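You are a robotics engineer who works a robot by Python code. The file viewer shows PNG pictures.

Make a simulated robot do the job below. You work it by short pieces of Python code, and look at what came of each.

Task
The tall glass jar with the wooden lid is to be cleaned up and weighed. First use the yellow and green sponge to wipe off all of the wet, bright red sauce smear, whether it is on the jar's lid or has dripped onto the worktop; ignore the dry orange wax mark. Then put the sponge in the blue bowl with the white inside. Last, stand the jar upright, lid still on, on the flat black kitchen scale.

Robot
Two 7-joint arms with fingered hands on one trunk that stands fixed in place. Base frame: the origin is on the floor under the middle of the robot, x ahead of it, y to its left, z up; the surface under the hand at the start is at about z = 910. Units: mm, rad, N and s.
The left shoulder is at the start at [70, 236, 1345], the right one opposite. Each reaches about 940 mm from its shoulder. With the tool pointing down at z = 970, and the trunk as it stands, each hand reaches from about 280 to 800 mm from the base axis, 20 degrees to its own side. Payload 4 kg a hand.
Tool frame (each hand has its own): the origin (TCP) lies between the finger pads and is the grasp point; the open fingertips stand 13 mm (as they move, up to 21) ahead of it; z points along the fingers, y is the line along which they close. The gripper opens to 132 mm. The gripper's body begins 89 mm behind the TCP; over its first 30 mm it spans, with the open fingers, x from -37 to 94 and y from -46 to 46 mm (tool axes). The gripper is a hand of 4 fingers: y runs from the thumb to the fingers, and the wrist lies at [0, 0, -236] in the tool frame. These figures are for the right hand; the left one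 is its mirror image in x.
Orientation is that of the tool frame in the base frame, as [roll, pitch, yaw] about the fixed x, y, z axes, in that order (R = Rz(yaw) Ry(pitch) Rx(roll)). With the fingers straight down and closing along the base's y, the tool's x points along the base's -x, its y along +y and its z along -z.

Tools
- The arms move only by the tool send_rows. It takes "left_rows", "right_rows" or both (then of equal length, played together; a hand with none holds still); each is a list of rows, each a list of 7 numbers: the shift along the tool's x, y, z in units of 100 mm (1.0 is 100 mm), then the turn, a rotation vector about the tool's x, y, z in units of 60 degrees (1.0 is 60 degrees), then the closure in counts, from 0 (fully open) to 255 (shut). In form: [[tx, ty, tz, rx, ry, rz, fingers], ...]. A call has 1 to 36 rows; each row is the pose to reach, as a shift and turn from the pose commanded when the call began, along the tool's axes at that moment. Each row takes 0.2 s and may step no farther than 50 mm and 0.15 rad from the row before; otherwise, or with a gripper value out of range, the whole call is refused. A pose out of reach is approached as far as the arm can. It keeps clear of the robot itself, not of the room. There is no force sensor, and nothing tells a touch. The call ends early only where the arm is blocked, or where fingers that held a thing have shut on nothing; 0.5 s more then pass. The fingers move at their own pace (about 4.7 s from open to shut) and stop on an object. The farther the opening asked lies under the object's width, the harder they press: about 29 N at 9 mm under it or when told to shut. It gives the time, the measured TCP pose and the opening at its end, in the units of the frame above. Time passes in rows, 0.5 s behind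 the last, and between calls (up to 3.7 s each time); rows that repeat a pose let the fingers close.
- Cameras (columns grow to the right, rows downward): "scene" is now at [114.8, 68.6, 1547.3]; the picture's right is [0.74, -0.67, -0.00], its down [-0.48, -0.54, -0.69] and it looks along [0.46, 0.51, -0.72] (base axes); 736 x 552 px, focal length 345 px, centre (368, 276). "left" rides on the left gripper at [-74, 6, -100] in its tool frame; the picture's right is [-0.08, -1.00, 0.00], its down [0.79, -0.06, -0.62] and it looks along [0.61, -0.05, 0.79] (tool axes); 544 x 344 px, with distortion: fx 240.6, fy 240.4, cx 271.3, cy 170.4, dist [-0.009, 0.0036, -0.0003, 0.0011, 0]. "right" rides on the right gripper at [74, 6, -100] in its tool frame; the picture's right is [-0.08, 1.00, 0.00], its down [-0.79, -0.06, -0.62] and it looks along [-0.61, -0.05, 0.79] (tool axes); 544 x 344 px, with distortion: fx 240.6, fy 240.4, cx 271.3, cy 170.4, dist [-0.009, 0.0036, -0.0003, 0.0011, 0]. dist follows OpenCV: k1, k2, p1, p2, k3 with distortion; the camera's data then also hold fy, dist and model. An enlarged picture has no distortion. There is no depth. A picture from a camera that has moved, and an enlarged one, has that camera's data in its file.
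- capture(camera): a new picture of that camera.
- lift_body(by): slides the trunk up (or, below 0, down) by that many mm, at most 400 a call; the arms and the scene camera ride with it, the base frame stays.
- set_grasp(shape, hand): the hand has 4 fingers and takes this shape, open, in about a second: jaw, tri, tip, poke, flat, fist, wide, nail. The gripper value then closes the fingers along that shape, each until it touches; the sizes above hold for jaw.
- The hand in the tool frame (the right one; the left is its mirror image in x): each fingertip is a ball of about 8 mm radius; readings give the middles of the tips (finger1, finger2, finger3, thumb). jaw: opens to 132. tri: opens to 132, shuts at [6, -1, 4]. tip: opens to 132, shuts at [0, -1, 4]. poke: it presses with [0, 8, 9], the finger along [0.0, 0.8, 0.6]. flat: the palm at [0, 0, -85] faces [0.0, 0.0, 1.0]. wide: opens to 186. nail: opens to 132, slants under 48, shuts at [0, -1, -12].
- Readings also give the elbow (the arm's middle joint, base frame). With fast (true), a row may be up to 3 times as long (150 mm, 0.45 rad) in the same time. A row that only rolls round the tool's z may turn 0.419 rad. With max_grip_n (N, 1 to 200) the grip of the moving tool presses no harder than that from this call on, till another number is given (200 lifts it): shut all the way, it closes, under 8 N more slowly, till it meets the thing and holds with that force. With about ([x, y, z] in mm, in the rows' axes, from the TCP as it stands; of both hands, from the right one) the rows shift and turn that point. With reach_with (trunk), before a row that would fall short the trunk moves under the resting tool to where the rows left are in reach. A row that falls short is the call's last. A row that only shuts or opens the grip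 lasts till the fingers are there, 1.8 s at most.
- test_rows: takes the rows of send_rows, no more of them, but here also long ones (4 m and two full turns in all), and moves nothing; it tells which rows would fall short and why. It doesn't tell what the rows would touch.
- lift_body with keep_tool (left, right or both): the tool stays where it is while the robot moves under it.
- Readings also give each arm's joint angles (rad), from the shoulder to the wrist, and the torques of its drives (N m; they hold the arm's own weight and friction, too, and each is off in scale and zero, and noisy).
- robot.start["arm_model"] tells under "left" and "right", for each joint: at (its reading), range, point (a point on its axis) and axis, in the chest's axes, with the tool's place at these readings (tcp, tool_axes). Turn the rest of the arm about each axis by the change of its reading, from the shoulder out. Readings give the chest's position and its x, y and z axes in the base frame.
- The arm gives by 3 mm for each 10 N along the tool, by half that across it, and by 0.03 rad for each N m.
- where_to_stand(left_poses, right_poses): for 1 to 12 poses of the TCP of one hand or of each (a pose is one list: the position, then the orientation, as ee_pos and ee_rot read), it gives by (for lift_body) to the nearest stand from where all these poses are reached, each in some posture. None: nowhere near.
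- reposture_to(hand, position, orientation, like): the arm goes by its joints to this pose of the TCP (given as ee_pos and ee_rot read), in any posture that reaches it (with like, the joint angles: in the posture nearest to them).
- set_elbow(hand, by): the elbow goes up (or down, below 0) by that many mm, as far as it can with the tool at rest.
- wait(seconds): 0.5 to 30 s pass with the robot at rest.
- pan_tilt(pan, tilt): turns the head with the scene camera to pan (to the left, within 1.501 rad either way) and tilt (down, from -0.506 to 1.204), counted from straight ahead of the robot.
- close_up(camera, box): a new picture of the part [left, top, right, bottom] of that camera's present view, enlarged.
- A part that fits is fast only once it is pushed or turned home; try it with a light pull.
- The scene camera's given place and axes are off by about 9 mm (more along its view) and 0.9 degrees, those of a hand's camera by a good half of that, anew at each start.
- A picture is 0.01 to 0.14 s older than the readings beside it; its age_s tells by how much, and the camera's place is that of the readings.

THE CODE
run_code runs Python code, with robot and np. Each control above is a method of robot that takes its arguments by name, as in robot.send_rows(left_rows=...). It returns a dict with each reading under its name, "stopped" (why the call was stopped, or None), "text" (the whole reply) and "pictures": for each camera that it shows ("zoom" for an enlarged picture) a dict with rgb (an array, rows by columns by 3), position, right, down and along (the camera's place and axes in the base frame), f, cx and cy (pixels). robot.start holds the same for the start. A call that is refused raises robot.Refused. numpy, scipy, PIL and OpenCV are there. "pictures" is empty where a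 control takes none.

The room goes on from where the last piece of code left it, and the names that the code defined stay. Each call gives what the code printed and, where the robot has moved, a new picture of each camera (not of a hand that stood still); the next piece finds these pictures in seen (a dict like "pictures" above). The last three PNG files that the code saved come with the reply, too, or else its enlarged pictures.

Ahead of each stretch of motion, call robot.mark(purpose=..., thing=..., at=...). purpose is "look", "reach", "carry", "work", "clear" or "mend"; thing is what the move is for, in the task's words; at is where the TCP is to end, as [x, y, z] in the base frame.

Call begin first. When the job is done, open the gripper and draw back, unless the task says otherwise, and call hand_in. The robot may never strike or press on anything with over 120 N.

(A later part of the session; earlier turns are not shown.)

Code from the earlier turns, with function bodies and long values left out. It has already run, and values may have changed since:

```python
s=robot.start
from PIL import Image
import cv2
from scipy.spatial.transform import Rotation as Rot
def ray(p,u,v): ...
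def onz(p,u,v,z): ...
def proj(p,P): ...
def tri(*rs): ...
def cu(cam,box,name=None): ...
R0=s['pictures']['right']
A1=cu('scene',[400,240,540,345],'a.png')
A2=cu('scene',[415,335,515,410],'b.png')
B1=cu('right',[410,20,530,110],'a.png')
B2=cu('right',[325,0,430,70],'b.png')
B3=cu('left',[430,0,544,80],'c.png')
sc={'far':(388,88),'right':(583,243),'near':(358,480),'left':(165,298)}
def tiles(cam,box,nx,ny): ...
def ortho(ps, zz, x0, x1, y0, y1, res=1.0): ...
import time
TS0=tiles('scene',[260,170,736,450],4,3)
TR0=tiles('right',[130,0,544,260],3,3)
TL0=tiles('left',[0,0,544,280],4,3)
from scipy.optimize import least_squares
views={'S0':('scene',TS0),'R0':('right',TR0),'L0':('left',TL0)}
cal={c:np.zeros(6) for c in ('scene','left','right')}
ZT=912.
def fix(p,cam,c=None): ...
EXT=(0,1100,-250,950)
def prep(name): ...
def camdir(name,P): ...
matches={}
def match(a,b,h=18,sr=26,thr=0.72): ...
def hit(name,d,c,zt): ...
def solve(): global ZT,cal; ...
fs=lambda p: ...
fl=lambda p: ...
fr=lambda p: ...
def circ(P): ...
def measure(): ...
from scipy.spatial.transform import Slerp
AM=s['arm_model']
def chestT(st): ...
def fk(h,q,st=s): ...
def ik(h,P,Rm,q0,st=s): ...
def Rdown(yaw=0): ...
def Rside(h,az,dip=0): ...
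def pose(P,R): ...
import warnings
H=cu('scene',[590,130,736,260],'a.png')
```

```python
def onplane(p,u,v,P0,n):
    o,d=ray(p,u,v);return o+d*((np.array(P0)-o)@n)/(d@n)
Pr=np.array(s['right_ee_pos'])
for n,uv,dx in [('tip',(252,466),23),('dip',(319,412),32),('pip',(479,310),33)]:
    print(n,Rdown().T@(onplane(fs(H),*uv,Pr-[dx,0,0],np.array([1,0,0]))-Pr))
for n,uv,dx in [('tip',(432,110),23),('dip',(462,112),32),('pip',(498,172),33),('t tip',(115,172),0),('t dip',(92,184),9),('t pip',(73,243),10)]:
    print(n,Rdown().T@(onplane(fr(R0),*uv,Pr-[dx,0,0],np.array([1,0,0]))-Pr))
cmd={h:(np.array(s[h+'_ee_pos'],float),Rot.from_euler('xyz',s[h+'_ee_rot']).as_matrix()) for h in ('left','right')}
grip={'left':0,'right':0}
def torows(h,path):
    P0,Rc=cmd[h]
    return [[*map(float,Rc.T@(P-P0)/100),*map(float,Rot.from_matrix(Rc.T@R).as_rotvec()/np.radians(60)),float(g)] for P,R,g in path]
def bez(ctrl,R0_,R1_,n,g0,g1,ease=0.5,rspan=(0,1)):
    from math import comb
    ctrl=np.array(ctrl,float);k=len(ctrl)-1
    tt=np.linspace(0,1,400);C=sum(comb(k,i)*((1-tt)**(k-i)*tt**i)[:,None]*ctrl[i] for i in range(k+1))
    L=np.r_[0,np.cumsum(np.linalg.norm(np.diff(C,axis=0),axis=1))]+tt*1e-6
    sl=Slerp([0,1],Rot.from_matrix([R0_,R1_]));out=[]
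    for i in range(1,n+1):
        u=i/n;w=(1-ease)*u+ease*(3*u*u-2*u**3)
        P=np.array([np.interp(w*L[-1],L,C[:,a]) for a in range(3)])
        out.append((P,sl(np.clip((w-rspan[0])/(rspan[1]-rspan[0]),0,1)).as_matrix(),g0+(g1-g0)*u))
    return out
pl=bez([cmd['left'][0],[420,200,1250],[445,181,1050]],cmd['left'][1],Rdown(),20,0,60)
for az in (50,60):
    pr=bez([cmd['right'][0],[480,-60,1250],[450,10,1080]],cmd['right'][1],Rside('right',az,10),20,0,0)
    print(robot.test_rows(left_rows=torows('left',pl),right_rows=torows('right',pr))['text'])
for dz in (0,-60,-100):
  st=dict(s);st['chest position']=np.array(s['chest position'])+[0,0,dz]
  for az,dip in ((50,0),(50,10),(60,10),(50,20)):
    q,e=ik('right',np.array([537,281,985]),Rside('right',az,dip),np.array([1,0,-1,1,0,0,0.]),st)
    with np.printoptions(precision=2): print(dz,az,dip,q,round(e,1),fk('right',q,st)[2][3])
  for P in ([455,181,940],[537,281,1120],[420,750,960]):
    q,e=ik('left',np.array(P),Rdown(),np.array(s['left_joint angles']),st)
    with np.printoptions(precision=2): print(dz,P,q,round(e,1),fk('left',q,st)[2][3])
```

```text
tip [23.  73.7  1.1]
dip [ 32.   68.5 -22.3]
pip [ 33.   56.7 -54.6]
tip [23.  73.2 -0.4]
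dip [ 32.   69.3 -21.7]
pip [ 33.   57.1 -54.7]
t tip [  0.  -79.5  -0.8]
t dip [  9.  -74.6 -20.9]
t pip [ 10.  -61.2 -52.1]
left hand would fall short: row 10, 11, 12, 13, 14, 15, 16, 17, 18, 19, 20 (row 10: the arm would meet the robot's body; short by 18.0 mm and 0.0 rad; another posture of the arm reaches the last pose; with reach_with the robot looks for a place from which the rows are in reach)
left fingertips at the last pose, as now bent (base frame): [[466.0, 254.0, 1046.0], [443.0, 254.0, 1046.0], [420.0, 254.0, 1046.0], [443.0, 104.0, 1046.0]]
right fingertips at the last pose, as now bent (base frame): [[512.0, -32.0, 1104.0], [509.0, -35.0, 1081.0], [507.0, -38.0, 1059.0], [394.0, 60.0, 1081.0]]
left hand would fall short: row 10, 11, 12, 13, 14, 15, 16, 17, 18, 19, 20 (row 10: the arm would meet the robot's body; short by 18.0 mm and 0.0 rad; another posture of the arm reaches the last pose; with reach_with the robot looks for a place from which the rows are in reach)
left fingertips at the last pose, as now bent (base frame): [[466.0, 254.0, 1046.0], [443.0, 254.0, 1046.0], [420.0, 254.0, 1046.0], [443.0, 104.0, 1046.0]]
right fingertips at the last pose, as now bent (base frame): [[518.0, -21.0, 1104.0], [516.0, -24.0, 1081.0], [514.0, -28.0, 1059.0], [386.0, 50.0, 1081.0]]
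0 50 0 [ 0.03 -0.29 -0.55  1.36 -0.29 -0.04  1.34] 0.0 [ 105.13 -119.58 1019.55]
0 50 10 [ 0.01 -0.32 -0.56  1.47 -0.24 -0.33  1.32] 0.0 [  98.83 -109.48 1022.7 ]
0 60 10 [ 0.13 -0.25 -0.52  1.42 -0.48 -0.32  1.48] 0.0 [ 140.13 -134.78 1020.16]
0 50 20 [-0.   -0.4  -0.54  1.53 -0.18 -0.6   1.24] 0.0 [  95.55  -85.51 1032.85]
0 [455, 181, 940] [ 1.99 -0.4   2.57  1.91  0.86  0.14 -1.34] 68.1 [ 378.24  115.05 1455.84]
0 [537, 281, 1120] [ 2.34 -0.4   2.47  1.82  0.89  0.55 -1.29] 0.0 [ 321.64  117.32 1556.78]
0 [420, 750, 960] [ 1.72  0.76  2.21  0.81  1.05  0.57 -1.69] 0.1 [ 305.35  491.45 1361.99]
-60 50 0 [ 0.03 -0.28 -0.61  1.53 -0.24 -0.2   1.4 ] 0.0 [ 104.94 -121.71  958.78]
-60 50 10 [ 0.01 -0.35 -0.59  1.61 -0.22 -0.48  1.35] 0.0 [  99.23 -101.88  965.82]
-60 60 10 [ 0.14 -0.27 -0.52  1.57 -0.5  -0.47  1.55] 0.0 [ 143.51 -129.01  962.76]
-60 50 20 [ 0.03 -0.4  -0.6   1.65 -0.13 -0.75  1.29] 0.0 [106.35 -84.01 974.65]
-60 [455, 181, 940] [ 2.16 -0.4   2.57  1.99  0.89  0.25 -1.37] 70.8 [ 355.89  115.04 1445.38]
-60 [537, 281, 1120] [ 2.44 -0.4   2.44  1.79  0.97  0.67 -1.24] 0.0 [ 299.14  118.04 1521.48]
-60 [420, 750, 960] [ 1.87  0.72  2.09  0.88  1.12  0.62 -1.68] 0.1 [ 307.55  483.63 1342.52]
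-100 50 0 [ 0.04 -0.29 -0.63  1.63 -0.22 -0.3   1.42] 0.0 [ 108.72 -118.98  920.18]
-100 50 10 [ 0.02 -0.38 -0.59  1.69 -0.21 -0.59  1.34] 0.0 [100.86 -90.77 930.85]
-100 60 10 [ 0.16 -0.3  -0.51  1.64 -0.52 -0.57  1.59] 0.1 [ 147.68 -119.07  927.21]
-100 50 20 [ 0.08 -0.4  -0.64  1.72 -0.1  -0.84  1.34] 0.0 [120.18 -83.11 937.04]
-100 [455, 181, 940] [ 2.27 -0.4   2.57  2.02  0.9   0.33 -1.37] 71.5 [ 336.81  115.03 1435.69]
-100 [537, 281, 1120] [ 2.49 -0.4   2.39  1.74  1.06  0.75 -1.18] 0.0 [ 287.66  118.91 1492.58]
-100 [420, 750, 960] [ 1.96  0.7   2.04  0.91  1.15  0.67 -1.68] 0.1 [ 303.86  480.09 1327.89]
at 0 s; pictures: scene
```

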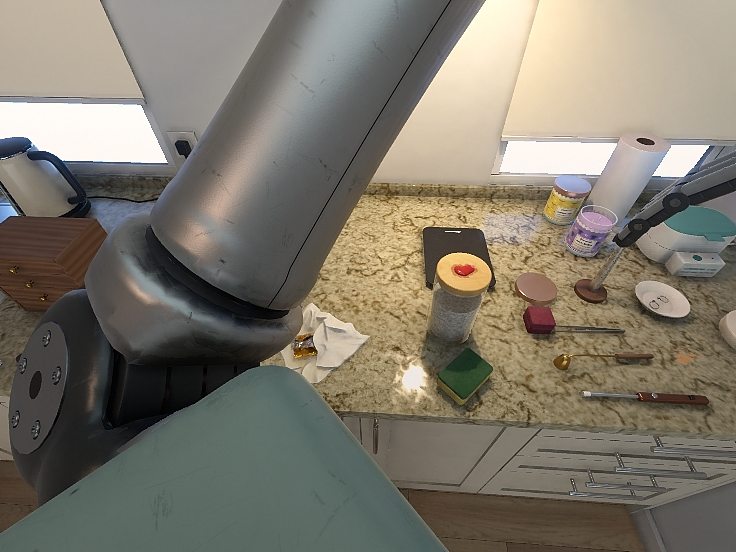

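```python
rng=np.random.default_rng(0)
def swivel(h,pts):
    S,E,W=pts[1],pts[3],pts[5];a=(W-S)/np.linalg.norm(W-S)
    dn=np.array([0,0,-1.]);dn-=a*(a@dn);dn/=np.linalg.norm(dn)
    out=np.cross(a,dn)*(1 if h=='left' else -1)
    return np.degrees(np.arctan2((E-S)@out,(E-S)@dn))
def iks(h,P,Rm,sw,q0,st=s):
    rg=np.array(AM[h]['range']);q0=np.clip(q0,rg[:,0]+1e-3,rg[:,1]-1e-3)
    def f(q):
        p,R,pts=fk(h,q,st);return np.r_[p-P,300*Rot.from_matrix(R@Rm.T).as_rotvec(),((swivel(h,pts)-sw+180)%360-180)*2]
    r=least_squares(f,q0,bounds=(rg[:,0],rg[:,1]),max_nfev=40);return r.x,np.linalg.norm(r.fun)
def scan(h,P,Rm,st=s,sws=range(0,220,20)):
    print(h,P)
    for sw in sws:
        sg=1 if h=='left' else -1
        best=None
        for w in ([0,0,0],[1.*sg,.5,-1.*sg],[0,1.2,0]):
            q,e=iks(h,np.array(P,float),Rm,sw,np.array([.3+sw/100,.4,sg*sw/130,1.5,*w]),st)
            if e<1: break
        if e<1:
            with np.printoptions(precision=2): print('  ',sw,q,fk(h,q,st)[2][3].round())
print([swivel(h,fk(h,s[h+'_joint angles'])[2]) for h in ('left','right')])
scan('left',cmd['left'][0],Rdown())
scan('left',[455,181,940],Rdown())
scan('left',[537,281,1120],Rdown())
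scan('left',[420,750,960],Rdown())
scan('left',[537,281,1000],Rside('left',0,15))
```

```text
[np.float64(-130.90346020862455), np.float64(147.63387675547386)]
left [ 429.4  517.6 1270.4]
   180 [ 2.9   0.19  2.5   1.81  0.    1.02 -2.24] [ 176.  319. 1668.]
   200 [ 2.67  0.01  2.15  1.78  0.72  0.96 -1.88] [ 243.  264. 1647.]
left [455, 181, 940]
left [537, 281, 1120]
left [420, 750, 960]
   0 [ 0.52  0.63  0.8   1.06 -0.   -1.86  0.6 ] [ 221.  458. 1126.]
   200 [ 1.84  0.78  2.36  0.93  0.79  0.7  -1.92] [ 299.  494. 1388.]
left [537, 281, 1000]
   0 [-0.41 -0.08  0.24  2.2  -0.28 -0.47  1.65] [ -40.  214. 1016.]
   20 [-0.45  0.24  0.02  2.2   0.03 -0.45  1.8 ] [ -48.  317. 1028.]
   40 [-0.42  0.56 -0.22  2.2   0.33 -0.47  1.94] [ -23.  413. 1061.]
   60 [-0.27  0.86 -0.54  2.19  0.64 -0.52  2.07] [  32.  487. 1108.]
   80 [ 0.13  1.08 -1.1   2.17  0.94 -0.59  2.2 ] [ 107.  528. 1161.]
   100 [ 0.8   1.11 -1.93  2.15  1.24 -0.68  2.31] [ 192.  533. 1213.]
at 0 s; pictures: none, as the robot has not moved
```

```python
def scan(h,P,Rm,st=s,sws=range(0,250,20)):
    print(h,P)
    sg=1 if h=='left' else -1
    for sw in sws:
        for w in ([0,-1.5,0],[1.*sg,-1.5,1.*sg],[0,0,0],[1.*sg,.5,-1.*sg],[1.*sg,1.5,-2.5*sg],[0,1.2,2.5*sg],[1.*sg,-1,2.5*sg],[1.*sg,0,2.8*sg]):
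            q,e=iks(h,np.array(P,float),Rm,sw,np.array([.3+sw/100,.4,sg*sw/130,1.5,*w]),st)
            if e<1: break
            q,e=iks(h,np.array(P,float),Rm,sw,np.array([.3+sw/100,.4,-sg*sw/80,1.5,*w]),st)
            if e<1: break
        if e<1:
            with np.printoptions(precision=2): print('  ',sw,q,fk(h,q,st)[2][3].round())
scan('left',cmd['left'][0],Rdown())
scan('left',[455,181,940],Rdown())
scan('left',[537,281,1120],Rdown())
scan('left',[420,750,960],Rdown())
scan('right',cmd['right'][0],Rdown())
scan('right',[537,281,985],Rside('right',55,10))
```

```text
left [ 429.4  517.6 1270.4]
   180 [ 2.9   0.19  2.5   1.81  0.    1.02 -2.24] [ 176.  319. 1668.]
   200 [ 2.67  0.01  2.15  1.78  0.72  0.96 -1.88] [ 243.  264. 1647.]
   220 [ 2.4  -0.07  1.82  1.69  1.27  0.79 -1.64] [ 312.  241. 1597.]
left [455, 181, 940]
   120 [ 1.71  0.64 -2.07  1.97 -1.15 -0.05 -1.85] [ 364.  420. 1372.]
   140 [ 1.97  0.45 -2.47  2.   -0.79  0.06 -1.73] [ 374.  369. 1450.]
left [537, 281, 1120]
   120 [ 2.08  0.77 -2.05  1.74 -1.4   0.34 -2.23] [ 312.  456. 1465.]
   140 [ 2.36  0.6  -2.52  1.8  -1.01  0.51 -2.1 ] [ 297.  416. 1539.]
left [420, 750, 960]
   0 [ 0.52  0.63  0.8   1.06 -0.   -1.86  0.6 ] [ 221.  458. 1126.]
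   20 [ 0.73  0.84  0.93  0.58 -1.34 -1.77  1.76] [ 226.  510. 1199.]
   40 [ 0.76  0.92  0.75  0.46 -1.43 -1.62  1.89] [ 220.  524. 1222.]
   60 [ 0.8   0.98  0.55  0.39 -1.47 -1.45  1.96] [ 218.  532. 1240.]
   140 [ 1.32  1.16 -1.44  0.46 -1.44  0.04  2.43] [ 232.  541. 1310.]
   200 [ 1.84  0.78  2.36  0.93  0.79  0.7  -1.92] [ 299.  494. 1388.]
   220 [ 1.44  0.77  1.76  0.46  1.44  0.04 -1.24] [ 295.  499. 1310.]
right [ 484.8   19.3 1335.2]
   160 [ 2.62 -0.02 -2.16  1.48 -1.08  1.1   1.46] [ 256. -203. 1639.]
right [537, 281, 985]
   0 [ 0.16 -0.16 -0.71  1.46 -0.24 -0.29  1.58] [ 148. -160. 1015.]
   20 [ 0.34 -0.   -0.99  1.47 -0.04 -0.26  1.86] [ 202. -208. 1025.]
   40 [ 0.56  0.09 -1.31  1.47  0.16 -0.27  2.14] [ 262. -239. 1056.]
   60 [ 0.8   0.12 -1.63  1.45  0.35 -0.33  2.42] [ 319. -247. 1102.]
   80 [ 1.03  0.08 -1.96  1.44  0.51 -0.42  2.7 ] [ 363. -233. 1158.]
   100 [ 1.24 -0.03 -2.25  1.42  0.64 -0.54  2.97] [ 391. -201. 1215.]
at 0 s; pictures: none, as the robot has not moved
```

```python
def stz(dz):
    st=dict(s);st['chest position']=np.array(s['chest position'])+[0,0,dz];return st
for dz in (0,60,110):
  st=stz(dz)
  for dip in (60,68,75):
    o=[]
    for P,az in (([455,181,940],0),([440,181,1060],0),([510,281,1125],0),([560,281,1125],0),([520,281,1160],0),([410,750,980],55)):
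        q,e=ik('left',np.array(P),Rside('left',az,dip),np.array([.5,0,0,1.8,0,-1.5,0]),st)
        o.append('%.2f/%.2f/%.0f'%(q[3],q[5],e))
    print(dz,dip,o)
  for dip in (5,15):
    q,e=ik('right',np.array([537,281,985]),Rside('right',50,dip),np.array([.6,0,-1.3,1.4,0,0,2.]),st)
    with np.printoptions(precision=2): print('  R',dip,q,round(e,1))
def jl(h,q0,q1,st):
    for u in np.linspace(0,1,9):
        p,R,pts=fk(h,np.array(q0)*(1-u)+np.array(q1)*u,st);print('   ',p.round(),R[:,2].round(1),pts[3].round())
q,e=ik('left',np.array([430,190,1150]),Rside('left',0,65),np.array([.5,0,0,1.8,0,-1.5,0]),stz(110));print(q,e)
jl('left',s['left_joint angles'],q,stz(110))
q,e=ik('left',np.array([430,190,1150]),Rdown(),np.array([1.9,.5,-2.2,1.9,-1,0.3,-1.9]),s);print(q,e)
jl('left',s['left_joint angles'],q,s)
r=robot.test_rows(left_rows=torows('left',pl));print(r)
```

```text
0 60 ['2.31/-1.57/0', '2.51/-2.01/5', '2.38/-2.01/28', '2.21/-2.01/16', '2.37/-2.01/47', '1.59/-1.53/0']
0 68 ['2.27/-1.76/0', '2.48/-2.01/27', '2.32/-2.01/60', '2.14/-2.01/47', '2.31/-2.01/79', '1.48/-1.69/0']
0 75 ['2.20/-1.90/0', '2.44/-2.01/55', '2.26/-2.01/87', '2.06/-2.01/75', '2.25/-2.01/106', '1.37/-1.79/0']
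  R 5 [ 0.42  0.03 -1.22  1.42  0.26 -0.18  1.97] 0.0
  R 15 [ 0.48  0.04 -1.22  1.51  0.16 -0.45  2.03] 0.0
60 60 ['2.14/-1.15/0', '2.46/-1.76/0', '2.34/-1.96/0', '2.17/-1.92/0', '2.33/-2.01/11', '1.50/-1.33/0']
60 68 ['2.13/-1.58/0', '2.40/-1.95/0', '2.27/-2.01/22', '2.09/-2.01/11', '2.27/-2.01/42', '1.38/-1.50/0']
60 75 ['2.09/-1.73/0', '2.34/-2.01/16', '2.21/-2.01/50', '2.02/-2.01/38', '2.20/-2.01/70', '1.27/-1.62/0']
  R 5 [ 0.39 -0.02 -1.23  1.23  0.28 -0.01  1.97] 0.0
  R 15 [ 0.44  0.01 -1.24  1.34  0.19 -0.29  2.02] 0.0
110 60 ['2.05/-1.08/0', '2.38/-1.59/0', '2.29/-1.81/0', '2.12/-1.78/0', '2.29/-1.91/0', '1.42/-1.19/0']
110 68 ['1.96/-1.17/0', '2.33/-1.78/0', '2.21/-1.97/0', '2.04/-1.94/0', '2.22/-2.01/11', '1.30/-1.34/0']
110 75 ['1.95/-1.59/0', '2.26/-1.93/0', '2.15/-2.01/18', '1.97/-2.01/8', '2.15/-2.01/39', '1.17/-1.45/0']
  R 5 [ 0.37 -0.09 -1.22  1.01  0.28  0.15  1.98] 0.0
  R 15 [ 0.42 -0.04 -1.25  1.16  0.21 -0.15  2.01] 0.0
[-0.   0.1 -0.2  2.5  0.  -2.   1.8] 2.613715538286618
    [ 424.  516. 1383.] [ 0. -0. -1.] [ 335.  236. 1683.]
    [ 389.  635. 1345.] [ 0.   0.3 -0.9] [ 386.  245. 1604.]
    [ 341.  739. 1390.] [-0.   0.7 -0.7] [ 413.  252. 1513.]
    [ 341.  779. 1499.] [ 0.   1.  -0.3] [ 416.  257. 1419.]
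    [ 419.  728. 1594.] [0.3 0.9 0.1] [ 392.  261. 1326.]
    [ 538.  598. 1594.] [0.7 0.7 0.2] [ 343.  263. 1242.]
    [ 612.  432. 1477.] [ 0.9  0.3 -0.1] [ 272.  265. 1174.]
    [ 576.  284. 1299.] [ 0.8  0.1 -0.6] [ 184.  267. 1128.]
    [ 430.  190. 1148.] [ 0.4 -0.  -0.9] [  84.  268. 1109.]
[ 2.3  0.7 -2.1  2.2 -1.2  0.4 -1.7] 0.011568789004235212
    [ 424.  516. 1273.] [ 0. -0. -1.] [ 335.  236. 1573.]
    [ 242.  697. 1396.] [-0.1  0.5 -0.9] [ 323.  268. 1583.]
    [ -12.  698. 1566.] [-0.5  0.6 -0.6] [ 312.  294. 1590.]
    [-201.  494. 1719.] [-0.9  0.3 -0.2] [ 303.  314. 1593.]
    [-209.  179. 1785.] [-1.  -0.3 -0.1] [ 299.  333. 1590.]
    [ -30.  -85. 1725.] [-0.6 -0.8 -0.1] [ 298.  353. 1582.]
    [ 229. -168. 1551.] [-0.1 -0.9 -0.5] [ 298.  377. 1568.]
    [ 415.  -48. 1328.] [ 0.1 -0.5 -0.8] [ 297.  405. 1549.]
    [ 430.  190. 1150.] [-0.  0. -1.] [ 290.  437. 1525.]
{'stopped': None, 'text': "left hand would fall short: row 10, 11, 12, 13, 14, 15, 16, 17, 18, 19, 20 (row 10: the arm would meet the robot's body; short by 18.0 mm and 0.0 rad; another posture of the arm reaches the last pose; with reach_with the robot looks for a place from which the rows are in reach)\nleft fingertips at the last pose, as now bent (base frame): [[466.0, 254.0, 1046.0], [443.0, 254.0, 1046.0], [420.0, 254.0, 1046.0], [443.0, 104.0, 1046.0]]", 'left hand would fall short': "row 10, 11, 12, 13, 14, 15, 16, 17, 18, 19, 20 (row 10: the arm would meet the robot's body; short by 18.0 mm and 0.0 rad; another posture of the arm reaches the last pose; with reach_with the robot looks for a place from which the rows are in reach)", 'left fingertips at the last pose, as now bent (base frame)': [[466.0, 254.0, 1046.0], [443.0, 254.0, 1046.0], [420.0, 254.0, 1046.0], [443.0, 104.0, 1046.0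]], 'pictures': {}}
at 0 s; pictures: scene
```

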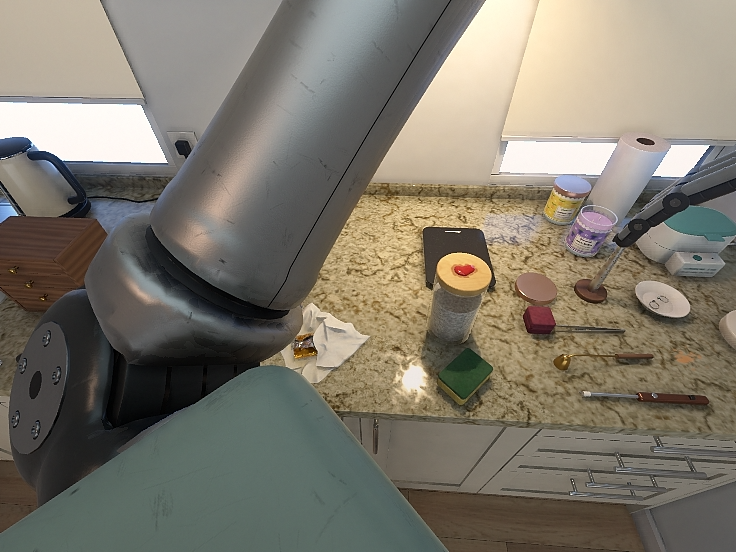

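```python
def Rt(yaw,tilt=0,taz=0):
    # tool down with yaw, fingers then leaned by tilt toward azimuth taz
    ax=np.array([np.sin(np.radians(taz)),-np.cos(np.radians(taz)),0])
    return Rot.from_rotvec(ax*np.radians(tilt)).as_matrix()@Rdown(yaw)
def test(L=None,Rr=None,**k):
    a={}
    if L and Rr:
        n=max(len(L),len(Rr));L=L+[L[-1]]*(n-len(L));Rr=Rr+[Rr[-1]]*(n-len(Rr))
    if L: a['left_rows']=torows('left',[(np.array(p[0],float),p[1],p[2] if len(p)>2 else 0) for p in L])
    if Rr: a['right_rows']=torows('right',[(np.array(p[0],float),p[1],p[2] if len(p)>2 else 0) for p in Rr])
    try: t=robot.test_rows(**a,**k)['text']
    except robot.Refused as e: return 'REFUSED '+str(e)
    return ' | '.join(l for l in t.split('\n') if 'fingertips' not in l)
RW=[([480,-100,1230],Rside('right',20,50)),([480,-60,1120],Rside('right',45,20)),([450,-20,1080],Rside('right',55,10))]
tail=[([455,181,1060],Rt(-179)),([455,181,940],Rt(-179)),([455,181,1150],Rt(-179)),([510,281,1150],Rt(-179)),([510,281,1120],Rt(-179)),([565,281,1120],Rt(-179))]
t=time.time()
for tilt in (30,50,70):
  for zz in (1150,1250):
    L=[([520,520,zz+20],Rt(-45,tilt,45)),([520,400,zz],Rt(-90,tilt,0)),([480,220,zz],Rt(-135,tilt*.7,-45))]+tail
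    print(tilt,zz,test(L,RW),time.time()-t)
```

```text
30 1150 left hand would fall short: row 2, 3, 4, 5, 6, 7, 8, 9 (row 2: the arm would meet the robot's body; short by 56.0 mm and 0.367 rad; another posture of the arm reaches the last pose; with reach_with the robot looks for a place from which the rows are in reach) | right hand would fall short: row 1, 2, 3 (row 1: joint 5, 7 at its end (1 is at the shoulder); short by 70.0 mm and 1.257 rad; another posture of the arm reaches the last pose; with reach_with the robot looks for a place from which the rows are in reach) 0.8086447715759277
30 1250 left hand would fall short: row 2, 3, 4, 5, 6, 7, 8, 9 (row 2: the arm would meet the robot's body; short by 57.0 mm and 0.367 rad; another posture of the arm reaches the last pose; with reach_with the robot looks for a place from which the rows are in reach) | right hand would fall short: row 1, 2, 3 (row 1: joint 5, 7 at its end (1 is at the shoulder); short by 70.0 mm and 1.257 rad; another posture of the arm reaches the last pose; with reach_with the robot looks for a place from which the rows are in reach) 1.6228439807891846
50 1150 left hand would fall short: row 2, 3, 4, 5, 6, 7, 8, 9 (row 2: joint 7 at its end (1 is at the shoulder); short by 71.0 mm and 0.471 rad; another posture of the arm reaches the last pose; with reach_with the robot looks for a place from which the rows are in reach) | right hand would fall short: row 1, 2, 3 (row 1: joint 5, 7 at its end (1 is at the shoulder); short by 70.0 mm and 1.257 rad; another posture of the arm reaches the last pose; with reach_with the robot looks for a place from which the rows are in reach) 2.320232391357422
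50 1250 left hand would fall short: row 2, 3, 4, 5, 6, 7, 8, 9 (row 2: the arm would meet the robot's body; short by 77.0 mm and 0.506 rad; another posture of the arm reaches the last pose; with reach_with the robot looks for a place from which the rows are in reach) | right hand would fall short: row 1, 2, 3 (row 1: joint 5, 7 at its end (1 is at the shoulder); short by 70.0 mm and 1.257 rad; another posture of the arm reaches the last pose; with reach_with the robot looks for a place from which the rows are in reach) 3.0115885734558105
70 1150 left hand would fall short: row 1, 2, 3, 4, 5, 6, 7, 8, 9 (row 1: the arm would meet the robot's body; short by 33.0 mm and 0.349 rad; another posture of the arm reaches the last pose; with reach_with the robot looks for a place from which the rows are in reach) | right hand would fall short: row 1, 2, 3 (row 1: joint 5, 7 at its end (1 is at the shoulder); short by 70.0 mm and 1.257 rad; another posture of the arm reaches the last pose; with reach_with the robot looks for a place from which the rows are in reach) 3.914367437362671
70 1250 left hand would fall short: row 1, 2, 3, 4, 5, 6, 7, 8, 9 (row 1: the arm would meet the robot's body; short by 17.0 mm and 0.279 rad; another posture of the arm reaches the last pose; with reach_with the robot looks for a place from which the rows are in reach) | right hand would fall short: row 1, 2, 3 (row 1: joint 5, 7 at its end (1 is at the shoulder); short by 70.0 mm and 1.257 rad; another posture of the arm reaches the last pose; with reach_with the robot looks for a place from which the rows are in reach) 4.751583814620972
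at 0 s; pictures: scene
```

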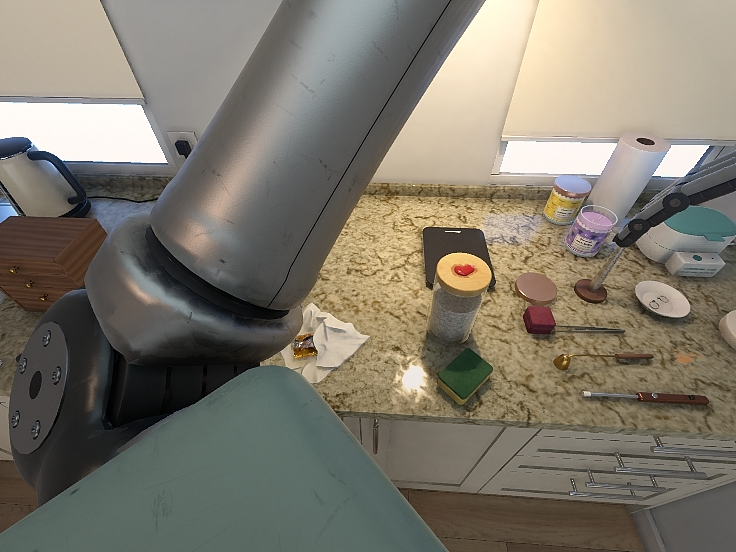

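```python
def fkv(h,Q,st=s):
    m=AM[h];N=len(Q);R=np.tile(np.eye(3),(N,1,1));t=np.zeros((N,3));pts=[]
    for i in range(7):
        p=np.array(m['point'][i]);a=np.array(m['axis'][i]);a=a/np.linalg.norm(a)
        pts.append(R@p+t)
        Ri=Rot.from_rotvec(np.outer(Q[:,i]-m['at'][i],a)).as_matrix()
        t=t+np.einsum('nij,nj->ni',R,p-Ri@p);R=R@Ri
    c,C=chestT(st)
    return (R@np.array(m['tcp'])+t)@C.T+c,C@R@np.array(m['tool_axes']).T,[p@C.T+c for p in pts]
def optpath(h,qa,qb,N=16,wj=150,wr=200,qm=None):
    rg=np.array(AM[h]['range'])+[.004,-.004]
    u=np.linspace(0,1,N+1)[1:-1,None];Q0=qa*(1-u)+qb*u
    if qm is not None: Q0=Q0+np.sin(np.pi*u)*(qm-(qa+qb)/2)
    def f(x):
        Q=np.vstack([qa,x.reshape(-1,7),qb]);P,R,pts=fkv(h,Q)
        dr=Rot.from_matrix(R[1:]@R[:-1].transpose(0,2,1)).as_rotvec()
        return np.r_[np.diff(P,axis=0).ravel(),wr*dr.ravel(),wj*np.diff(Q,axis=0).ravel(),3*np.minimum(0,P[:,2]-1190),3*np.minimum(0,pts[3][:,1]-232),3*np.minimum(0,pts[5][:,2]-1190)]
    r=least_squares(f,np.clip(Q0,rg[:,0]+1e-3,rg[:,1]-1e-3).ravel(),bounds=(np.tile(rg[:,0],N-1),np.tile(rg[:,1],N-1)),max_nfev=80)
    return np.vstack([qa,r.x.reshape(-1,7),qb]),r.cost
qa=np.array(s['left_joint angles'])
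qb,e=ik('left',np.array([450,200,1190]),Rt(-170,10,-20),np.array([2.1,.7,-2.1,1.9,-1.2,0.3,1.3]));print(qb,e)
Q,c=optpath('left',qa,qb,qm=np.array([.8,.3,0,1.4,0,-1.8,0]))
P,R,pts=fkv('left',Q)
for i in range(len(Q)):
    with np.printoptions(precision=2): print(Q[i],P[i].round(),R[i][:,2].round(1),pts[3][i].round())
RW=[(p[0],p[1]) for p in bez([cmd['right'][0],[480,-100,1250],[450,-20,1080]],cmd['right'][1],Rside('right',55,10),8,0,0)]
print(test([(P[i],R[i]) for i in range(1,len(Q))]+tail,RW))
```

```text
[ 2.3  0.8 -2.   2.2 -1.3  0.4  1.6] 0.012240565806496174
[ 2.29 -0.09  1.67  1.67  1.46  0.7  -1.59] [ 424.  516. 1273.] [ 0. -0. -1.] [ 335.  236. 1573.]
[ 2.06 -0.1   1.53  1.54  1.46  0.42 -1.56] [ 487.  561. 1254.] [ 0.1  0.2 -1. ] [ 376.  231. 1512.]
[ 1.82 -0.1   1.33  1.42  1.46  0.12 -1.48] [ 546.  598. 1238.] [ 0.2  0.4 -0.9] [ 406.  230. 1438.]
[ 1.54 -0.1   1.04  1.35  1.46 -0.21 -1.36] [ 600.  617. 1225.] [ 0.3  0.5 -0.8] [ 418.  229. 1351.]
[ 1.24 -0.07  0.7   1.37  1.41 -0.51 -1.18] [ 645.  613. 1216.] [ 0.4  0.6 -0.7] [ 406.  229. 1255.]
[ 0.95 -0.02  0.39  1.47  1.26 -0.72 -0.95] [ 682.  591. 1208.] [ 0.5  0.7 -0.5] [ 368.  241. 1167.]
[ 0.7   0.14  0.12  1.57  1.06 -0.89 -0.66] [ 709.  561. 1204.] [ 0.6  0.7 -0.4] [ 315.  289. 1105.]
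[ 0.54  0.38 -0.12  1.66  0.82 -0.99 -0.33] [ 726.  524. 1201.] [ 0.7  0.6 -0.3] [ 263.  361. 1085.]
[ 0.48  0.65 -0.33  1.75  0.55 -1.04  0.01] [ 734.  483. 1199.] [ 0.8  0.5 -0.2] [ 226.  438. 1110.]
[ 0.53  0.92 -0.55  1.84  0.26 -1.03  0.35] [ 733.  441. 1195.] [ 0.9  0.4 -0.2] [ 206.  501. 1167.]
[ 0.69  1.14 -0.78  1.93 -0.05 -0.93  0.66] [ 720.  402. 1191.] [ 0.9  0.2 -0.2] [ 193.  541. 1233.]
[ 0.95  1.27 -1.    2.02 -0.38 -0.77  0.89] [ 694.  366. 1190.] [ 0.9  0.1 -0.3] [ 183.  559. 1287.]
[ 1.26  1.33 -1.2   2.09 -0.69 -0.58  1.06] [ 657.  332. 1190.] [ 0.9 -0.1 -0.5] [ 180.  565. 1323.]
[ 1.58  1.3  -1.4   2.14 -0.97 -0.37  1.19] [ 614.  296. 1190.] [ 0.7 -0.2 -0.6] [ 191.  562. 1353.]
[ 1.88  1.21 -1.59  2.18 -1.18 -0.15  1.32] [ 565.  262. 1189.] [ 0.6 -0.2 -0.8] [ 215.  549. 1391.]
[ 2.13  1.05 -1.79  2.21 -1.31  0.1   1.45] [ 510.  229. 1190.] [ 0.4 -0.2 -0.9] [ 243.  520. 1447.]
[ 2.34  0.83 -1.97  2.23 -1.31  0.36  1.56] [ 450.  200. 1190.] [ 0.2 -0.1 -1. ] [ 263.  472. 1515.]
left hand would fall short: row 7, 9, 10, 11, 12, 13, 14, 15, 16, 17, 18, 19, 20, 21, 22 (row 7: the arm would meet the robot's body; short by 9.0 mm and 0.07 rad; another posture of the arm reaches the last pose; with reach_with the robot looks for a place from which the rows are in reach)
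at 0 s; pictures: scene
```

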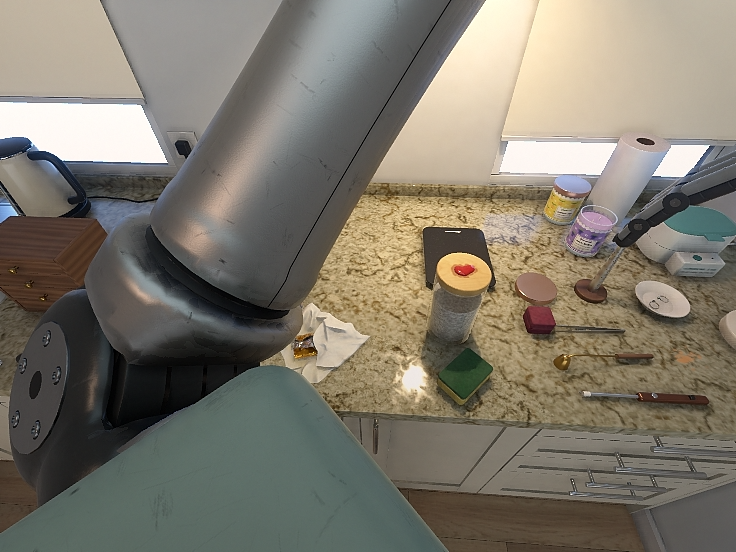

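```python
def follow(h,q,path,st=s,sub=4,show=True):
    q=np.array(q,float);p0,r0,_=fk(h,q,st)
    for p in path:
        sl=Slerp([0,1],Rot.from_matrix([r0,p[1]]))
        for u in np.linspace(0,1,sub+1)[1:]:
            q,e=ik(h,p0*(1-u)+np.array(p[0])*u,sl(u).as_matrix(),q,st)
        p0,r0=np.array(p[0],float),p[1]
        if show:
            pts=fk(h,q,st)[2]
            with np.printoptions(precision=2): print(p0.round(),q,round(e,1),'E',pts[3].round(),'W',pts[5].round())
    return q
follow('left',qa,[(P[i],R[i]) for i in range(1,len(Q))])
print()
follow('left',qa,pl[1:12:2],sub=1)
print()
follow('right',s['right_joint angles'],RW+[([537,281,985],Rside('right',55,10))])
print(test([(P[i],R[i]) for i in range(1,12)],[RW[-1]]))
```

```text
[ 487.  561. 1254.] [ 2.18 -0.11  1.68  1.58  1.29  0.53 -1.62] 0.0 E [ 358.  229. 1542.] W [ 468.  517. 1486.]
[ 546.  598. 1238.] [ 2.06 -0.13  1.69  1.51  1.12  0.37 -1.63] 0.0 E [ 378.  220. 1508.] W [ 507.  512. 1455.]
[ 600.  617. 1225.] [ 1.94 -0.19  1.69  1.49  0.94  0.21 -1.64] 0.0 E [ 394.  199. 1469.] W [ 540.  495. 1419.]
[ 645.  613. 1216.] [ 1.81 -0.3   1.67  1.52  0.74  0.05 -1.65] 0.0 E [ 401.  161. 1425.] W [ 561.  461. 1377.]
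[ 682.  591. 1208.] [ 1.83 -0.4   1.87  1.61  0.36 -0.08 -1.79] 0.0 E [ 393.  127. 1421.] W [ 567.  424. 1329.]
[ 709.  561. 1204.] [ 1.92 -0.4   2.17  1.67  0.   -0.25 -2.01] 0.0 E [ 386.  123. 1443.] W [ 561.  398. 1291.]
[ 726.  524. 1201.] [ 1.96 -0.4   2.32  1.71 -0.17 -0.44 -2.21] 0.0 E [ 382.  120. 1450.] W [ 551.  378. 1266.]
[ 734.  483. 1199.] [ 1.99 -0.4   2.43  1.77 -0.26 -0.61 -2.43] 0.0 E [ 378.  118. 1459.] W [ 539.  360. 1250.]
[ 733.  441. 1195.] [ 2.04 -0.4   2.5   1.84 -0.24 -0.79 -2.7 ] 0.0 E [ 373.  116. 1472.] W [ 521.  348. 1242.]
[ 720.  402. 1191.] [ 2.08 -0.4   2.52  1.93 -0.08 -0.96 -3.  ] 12.6 E [ 368.  116. 1483.] W [ 497.  343. 1236.]
[ 694.  366. 1190.] [ 2.01 -0.4   2.57  2.01 -0.21 -1.22 -3.  ] 70.7 E [ 377.  115. 1460.] W [ 459.  345. 1197.]
[ 657.  332. 1190.] [ 0.84 -0.4   1.03  1.99 -1.47 -1.54 -0.5 ] 18.9 E [ 326.  124. 1138.] W [ 462.  340. 1297.]
[ 614.  296. 1190.] [ 0.61 -0.34  0.52  2.18 -0.   -1.89 -1.59] 0.0 E [ 282.  135. 1089.] W [ 438.  340. 1341.]
[ 565.  262. 1189.] [ 0.49 -0.27  0.33  2.25  0.   -2.01 -1.51] 38.2 E [ 254.  153. 1062.] W [ 425.  299. 1344.]
[ 510.  229. 1190.] [ 0.28 -0.18  0.11  2.37  0.   -2.01 -1.42] 100.0 E [ 195.  175. 1026.] W [ 393.  249. 1318.]
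[ 450.  200. 1190.] [ 0.06 -0.05 -0.07  2.51  0.   -2.01 -1.33] 158.3 E [ 121.  215. 1002.] W [ 340.  213. 1288.]

[ 429.  489. 1268.] [ 2.28 -0.16  1.68  1.74  1.46  0.69 -1.58] 0.0 E [ 337.  211. 1569.] W [ 429.  490. 1505.]
[ 428.  451. 1264.] [ 2.27 -0.27  1.69  1.84  1.47  0.67 -1.56] 0.0 E [ 334.  173. 1565.] W [ 428.  451. 1500.]
[ 427.  404. 1255.] [ 2.28 -0.4   1.71  1.94  1.47  0.65 -1.53] 0.0 E [ 326.  130. 1558.] W [ 427.  405. 1492.]
[ 427.  354. 1242.] [ 2.66 -0.4   2.24  2.08  0.95  0.78 -1.59] 0.1 E [ 241.  122. 1629.] W [ 427.  354. 1478.]
[ 428.  303. 1221.] [ 2.78 -0.4   2.5   2.16  0.76  0.75 -1.55] 0.0 E [ 208.  116. 1644.] W [ 428.  303. 1458.]
[ 430.  257. 1192.] [ 2.74 -0.4   2.57  2.17  0.79  0.68 -1.48] 22.0 E [ 222.  115. 1636.] W [ 436.  284. 1429.]

[ 484.    1. 1320.] [ 2.37  0.19 -1.85  1.5  -1.4   0.88  1.46] 0.0 E [ 317. -273. 1589.] W [ 497.  -30. 1554.]
[ 482.  -23. 1295.] [ 2.22  0.44 -1.73  1.67 -1.3   0.79  1.75] 0.0 E [ 333. -356. 1541.] W [ 505.  -97. 1518.]
[ 478.  -42. 1259.] [ 2.03  0.71 -1.63  1.87 -1.12  0.66  2.05] 0.0 E [ 325. -439. 1470.] W [ 499. -167. 1459.]
[ 472.  -52. 1217.] [ 1.81  0.96 -1.57  2.06 -0.87  0.5   2.32] 0.0 E [ 289. -503. 1399.] W [ 475. -222. 1381.]
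[ 466.  -50. 1173.] [ 1.57  1.14 -1.59  2.21 -0.56  0.28  2.49] 0.0 E [ 243. -539. 1345.] W [ 435. -249. 1296.]
[ 459.  -41. 1134.] [ 1.33  1.21 -1.66  2.31 -0.22  0.05  2.54] 0.0 E [ 215. -551. 1307.] W [ 388. -249. 1219.]
[ 454.  -30. 1102.] [ 1.1   1.18 -1.74  2.34  0.12 -0.12  2.49] 0.0 E [ 210. -546. 1269.] W [ 346. -232. 1159.]
[ 450.  -20. 1080.] [ 0.93  1.1  -1.77  2.33  0.38 -0.21  2.43] 0.0 E [ 213. -532. 1231.] W [ 316. -211. 1121.]
[537. 281. 985.] [ 0.84  0.12 -1.69  1.45  0.38 -0.34  2.47] 0.0 E [ 327. -246. 1111.] W [ 403.   90. 1026.]
left hand would fall short: row 8, 9, 10, 11 (row 8: the arm would meet the robot's body; short by 43.0 mm and 0.262 rad; another posture of the arm reaches the last pose; with reach_with the robot looks for a place from which the rows are in reach)
at 0 s; pictures: scene
```

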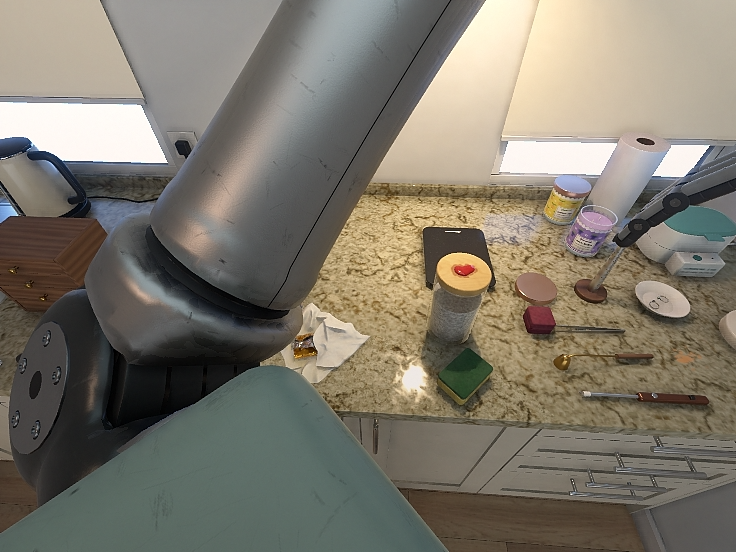

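```python
def dev(qa,qb):
    u=np.linspace(0,1,21)[:,None];Pp,Rr,pp=fkv('left',qa*(1-u)+qb*u)
    d=Pp[-1]-Pp[0];tt=np.clip((Pp-Pp[0])@d/(d@d),0,1)
    return np.linalg.norm(Pp-Pp[0]-tt[:,None]*d,axis=1).max().round(),Pp[:,2].min().round(),Pp[10].round(),np.linalg.norm(np.diff(Pp,axis=0),axis=1).sum().round(),(Pp[:,:2]@[.67,.74]).max().round()
for k in range(6,15): print(k,dev(qa,Q[k]),dev(Q[k],qb))
for k in (8,10):
    print(k);follow('left',Q[k],[(P[i],R[i]) for i in range(k+1,len(Q))]+tail)
```

```text
6 (np.float64(252.0), np.float64(1204.0), array([ 437.,  753., 1342.]), np.float64(702.0), np.float64(920.0)) (np.float64(591.0), np.float64(1190.0), array([ 545., -104., 1661.]), np.float64(1707.0), np.float64(890.0))
7 (np.float64(333.0), np.float64(1201.0), array([ 377.,  800., 1419.]), np.float64(998.0), np.float64(920.0)) (np.float64(484.0), np.float64(1190.0), array([ 607.,  -91., 1517.]), np.float64(1386.0), np.float64(874.0))
8 (np.float64(419.0), np.float64(1199.0), array([ 305.,  820., 1523.]), np.float64(1340.0), np.float64(896.0)) (np.float64(385.0), np.float64(1190.0), array([ 639.,  -46., 1392.]), np.float64(1085.0), np.float64(849.0))
9 (np.float64(515.0), np.float64(1195.0), array([ 225.,  802., 1640.]), np.float64(1694.0), np.float64(845.0)) (np.float64(292.0), np.float64(1187.0), array([ 644.,   15., 1294.]), np.float64(824.0), np.float64(817.0))
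10 (np.float64(610.0), np.float64(1191.0), array([ 139.,  740., 1752.]), np.float64(2023.0), np.float64(786.0)) (np.float64(211.0), np.float64(1182.0), array([ 627.,   75., 1229.]), np.float64(618.0), np.float64(780.0))
11 (np.float64(696.0), np.float64(1190.0), array([  50.,  649., 1832.]), np.float64(2282.0), np.float64(736.0)) (np.float64(148.0), np.float64(1179.0), array([ 598.,  122., 1195.]), np.float64(464.0), np.float64(736.0))
12 (np.float64(765.0), np.float64(1190.0), array([ -31.,  547., 1874.]), np.float64(2455.0), np.float64(709.0)) (np.float64(99.0), np.float64(1179.0), array([ 568.,  157., 1184.]), np.float64(342.0), np.float64(686.0))
13 (np.float64(818.0), np.float64(1190.0), array([ -98.,  446., 1885.]), np.float64(2556.0), np.float64(706.0)) (np.float64(59.0), np.float64(1182.0), array([ 539.,  184., 1183.]), np.float64(236.0), np.float64(631.0))
14 (np.float64(856.0), np.float64(1189.0), array([-152.,  349., 1870.]), np.float64(2598.0), np.float64(702.0)) (np.float64(27.0), np.float64(1186.0), array([ 510.,  202., 1186.]), np.float64(145.0), np.float64(572.0))
8
[ 733.  441. 1195.] [ 0.41  0.68 -0.29  1.84  0.33 -0.98 -0.  ] 0.0 E [ 206.  448. 1106.] W [ 521.  348. 1242.]
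[ 720.  402. 1191.] [ 0.33  0.7  -0.15  1.93 -0.06 -0.95  0.08] 0.0 E [ 185.  454. 1101.] W [ 497.  348. 1247.]
[ 694.  366. 1190.] [ 0.33  0.68  0.03  2.01 -0.68 -0.92  0.33] 0.0 E [ 187.  455. 1103.] W [ 472.  353. 1271.]
[ 657.  332. 1190.] [ 0.48  0.76  0.04  2.05 -1.25 -0.81  0.73] 0.0 E [ 214.  475. 1138.] W [ 452.  352. 1304.]
[ 614.  296. 1190.] [ 0.74  0.97 -0.25  2.1  -1.47 -0.55  1.06] 0.0 E [ 229.  516. 1216.] W [ 438.  340. 1341.]
[ 565.  262. 1189.] [ 1.29  1.12 -0.86  2.15 -1.47 -0.24  1.28] 0.0 E [ 240.  538. 1318.] W [ 429.  312. 1376.]
[ 510.  229. 1190.] [ 1.87  1.05 -1.46  2.19 -1.47  0.05  1.43] 0.0 E [ 259.  521. 1408.] W [ 422.  269. 1405.]
[ 450.  200. 1190.] [ 2.15  0.86 -1.74  2.22 -1.47  0.32  1.54] 0.0 E [ 281.  479. 1479.] W [ 412.  214. 1423.]
[ 455.  181. 1060.] [ 1.9   0.7  -1.9   2.07 -1.35  0.16  1.37] 0.0 E [ 342.  436. 1429.] W [ 455.  181. 1296.]
[455. 181. 940.] [ 1.67  0.65 -2.02  1.96 -1.18 -0.07  1.29] 0.0 E [ 362.  424. 1363.] W [ 455.  181. 1176.]
[ 455.  181. 1150.] [ 2.07  0.7  -1.82  2.06 -1.47  0.37  1.35] 0.0 E [ 324.  436. 1476.] W [ 455.  181. 1386.]
[ 510.  281. 1150.] [ 2.15  0.82 -2.01  1.84 -1.47  0.37  0.97] 0.0 E [ 293.  469. 1476.] W [ 510.  281. 1386.]
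[ 510.  281. 1120.] [ 2.09  0.83 -2.03  1.85 -1.42  0.32  0.99] 0.0 E [ 298.  471. 1462.] W [ 510.  281. 1356.]
[ 565.  281. 1120.] [ 2.05  0.7  -2.06  1.61 -1.4   0.36  0.86] 0.0 E [ 327.  438. 1465.] W [ 565.  281. 1356.]
10
[ 694.  366. 1190.] [ 0.72  1.22 -0.72  2.02 -0.43 -0.79  0.81] 0.0 E [ 180.  554. 1257.] W [ 472.  353. 1271.]
[ 657.  332. 1190.] [ 0.83  1.24 -0.68  2.08 -0.81 -0.62  0.98] 0.0 E [ 182.  558. 1276.] W [ 452.  352. 1304.]
[ 614.  296. 1190.] [ 0.99  1.2  -0.67  2.12 -1.19 -0.44  1.13] 0.0 E [ 205.  551. 1287.] W [ 438.  340. 1341.]
[ 565.  262. 1189.] [ 1.29  1.12 -0.86  2.15 -1.47 -0.24  1.28] 0.0 E [ 240.  538. 1318.] W [ 429.  312. 1376.]
[ 510.  229. 1190.] [ 1.87  1.05 -1.46  2.19 -1.47  0.05  1.43] 0.0 E [ 259.  521. 1408.] W [ 422.  269. 1405.]
[ 450.  200. 1190.] [ 2.15  0.86 -1.74  2.22 -1.47  0.32  1.54] 0.0 E [ 281.  479. 1479.] W [ 412.  214. 1423.]
[ 455.  181. 1060.] [ 1.9   0.7  -1.9   2.07 -1.35  0.16  1.37] 0.0 E [ 342.  436. 1429.] W [ 455.  181. 1296.]
[455. 181. 940.] [ 1.67  0.65 -2.02  1.96 -1.18 -0.07  1.29] 0.0 E [ 362.  424. 1363.] W [ 455.  181. 1176.]
[ 455.  181. 1150.] [ 2.07  0.7  -1.82  2.06 -1.47  0.37  1.35] 0.0 E [ 324.  436. 1476.] W [ 455.  181. 1386.]
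[ 510.  281. 1150.] [ 2.15  0.82 -2.01  1.84 -1.47  0.37  0.97] 0.0 E [ 293.  469. 1476.] W [ 510.  281. 1386.]
[ 510.  281. 1120.] [ 2.09  0.83 -2.03  1.85 -1.42  0.32  0.99] 0.0 E [ 298.  471. 1462.] W [ 510.  281. 1356.]
[ 565.  281. 1120.] [ 2.05  0.7  -2.06  1.61 -1.4   0.36  0.86] 0.0 E [ 327.  438. 1465.] W [ 565.  281. 1356.]
at 0 s; pictures: none, as the robot has not moved
```

```python
from scipy.optimize import minimize
rgL=np.array(AM['left']['range'])
def cost1(q,show=False):
    u=np.linspace(0,1,13)[:,None];Pp,Rr,pp=fkv('left',qa*(1-u)+q*u)
    d=Pp[-1]-Pp[0];tt=np.clip((Pp-Pp[0])@d/(d@d),0,1)
    dv=np.linalg.norm(Pp-Pp[0]-tt[:,None]*d,axis=1).max()
    Ln=np.linalg.norm(np.diff(Pp,axis=0),axis=1).sum()
    rot=np.linalg.norm(Rot.from_matrix(Rr[1:]@Rr[:-1].transpose(0,2,1)).as_rotvec(),axis=1).sum()
    rot2=np.linalg.norm(Rot.from_matrix(R[12]@Rr[-1].T).as_rotvec())
    sw=swivel('left',[p[-1] for p in pp])
    c=Ln+np.linalg.norm(Pp[-1]-P[12])+200*(rot+rot2)+5*max(0,dv-170)+10*max(0,-15-sw)+5*max(0,1170-Pp[:,2].min())+5*max(0,min(Pp[0,2],Pp[-1,2])-30-Pp[:,2].min())+5*max(0,(Pp[:,:2]@[.67,.74]).max()-900)+5*max(0,1150-pp[5][:,2].min())
    if show:
        with np.printoptions(precision=2): print(q,Ln,dv,rot,rot2,sw)
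    return c
best=None
for k in range(5):
    r=minimize(cost1,Q[6]+rng.normal(0,.2,7),method='Nelder-Mead',bounds=[(a+.03,b-.03) for a,b in rgL],options=dict(maxfev=1500))
    print(r.fun)
    if best is None or r.fun<best.fun: best=r
qm=best.x;cost1(qm,True);jl('left',qa,qm,s)
follow('left',qm,[(P[i],R[i]) for i in range(11,len(Q))]+tail[:2],sub=6)
```

```text
1264.3726879734572
1314.1328867007876
1309.851898501535
1309.1066838518268
1302.7965438288284
[ 0.6  -0.13  0.2   2.07  1.44 -1.55 -2.5 ] 611.0412785034791 169.99999935761826 2.758982503480139 0.10624284592323796 -22.065029252683733
    [ 424.  516. 1273.] [ 0. -0. -1.] [ 335.  236. 1573.]
    [ 430.  567. 1245.] [ 0.1  0.2 -1. ] [ 374.  234. 1517.]
    [ 438.  617. 1240.] [ 0.1  0.4 -0.9] [ 401.  231. 1455.]
    [ 455.  653. 1254.] [ 0.2  0.5 -0.8] [ 416.  227. 1389.]
    [ 490.  663. 1278.] [ 0.4  0.7 -0.6] [ 417.  223. 1321.]
    [ 542.  637. 1296.] [ 0.5  0.7 -0.5] [ 405.  217. 1253.]
    [ 601.  571. 1290.] [ 0.7  0.6 -0.4] [ 379.  210. 1188.]
    [ 645.  468. 1252.] [ 0.9  0.3 -0.4] [ 341.  203. 1129.]
    [ 652.  339. 1187.] [ 0.9 -0.  -0.5] [ 290.  196. 1079.]
[ 694.  366. 1190.] [ 0.59 -0.38  0.72  2.02 -0.4  -1.25 -1.16] 0.0 E [ 272.  125. 1085.] W [ 472.  353. 1271.]
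[ 657.  332. 1190.] [ 0.84 -0.4   1.03  1.99 -1.47 -1.54 -0.5 ] 18.9 E [ 326.  124. 1138.] W [ 462.  340. 1297.]
[ 614.  296. 1190.] [ 0.6  -0.32  0.49  2.18  0.04 -1.89 -1.61] 0.0 E [ 281.  140. 1086.] W [ 438.  340. 1341.]
[ 565.  262. 1189.] [ 0.49 -0.27  0.33  2.25  0.   -2.01 -1.51] 38.2 E [ 254.  153. 1062.] W [ 425.  299. 1344.]
[ 510.  229. 1190.] [ 0.28 -0.18  0.11  2.37  0.   -2.01 -1.42] 100.0 E [ 195.  175. 1026.] W [ 393.  249. 1318.]
[ 450.  200. 1190.] [ 0.06 -0.05 -0.07  2.51  0.   -2.01 -1.33] 158.3 E [ 121.  215. 1002.] W [ 340.  213. 1288.]
[ 455.  181. 1060.] [ 0.03 -0.   -0.14  2.27  0.   -2.01 -1.41] 113.1 E [ 111.  229. 1000.] W [ 397.  189. 1214.]
[455. 181. 940.] [ 0.04 -0.01 -0.14  2.05  0.   -2.01 -1.41] 34.9 E [ 115.  229. 1001.] W [ 438.  183. 1152.]
at 0 s; pictures: none, as the robot has not moved
```

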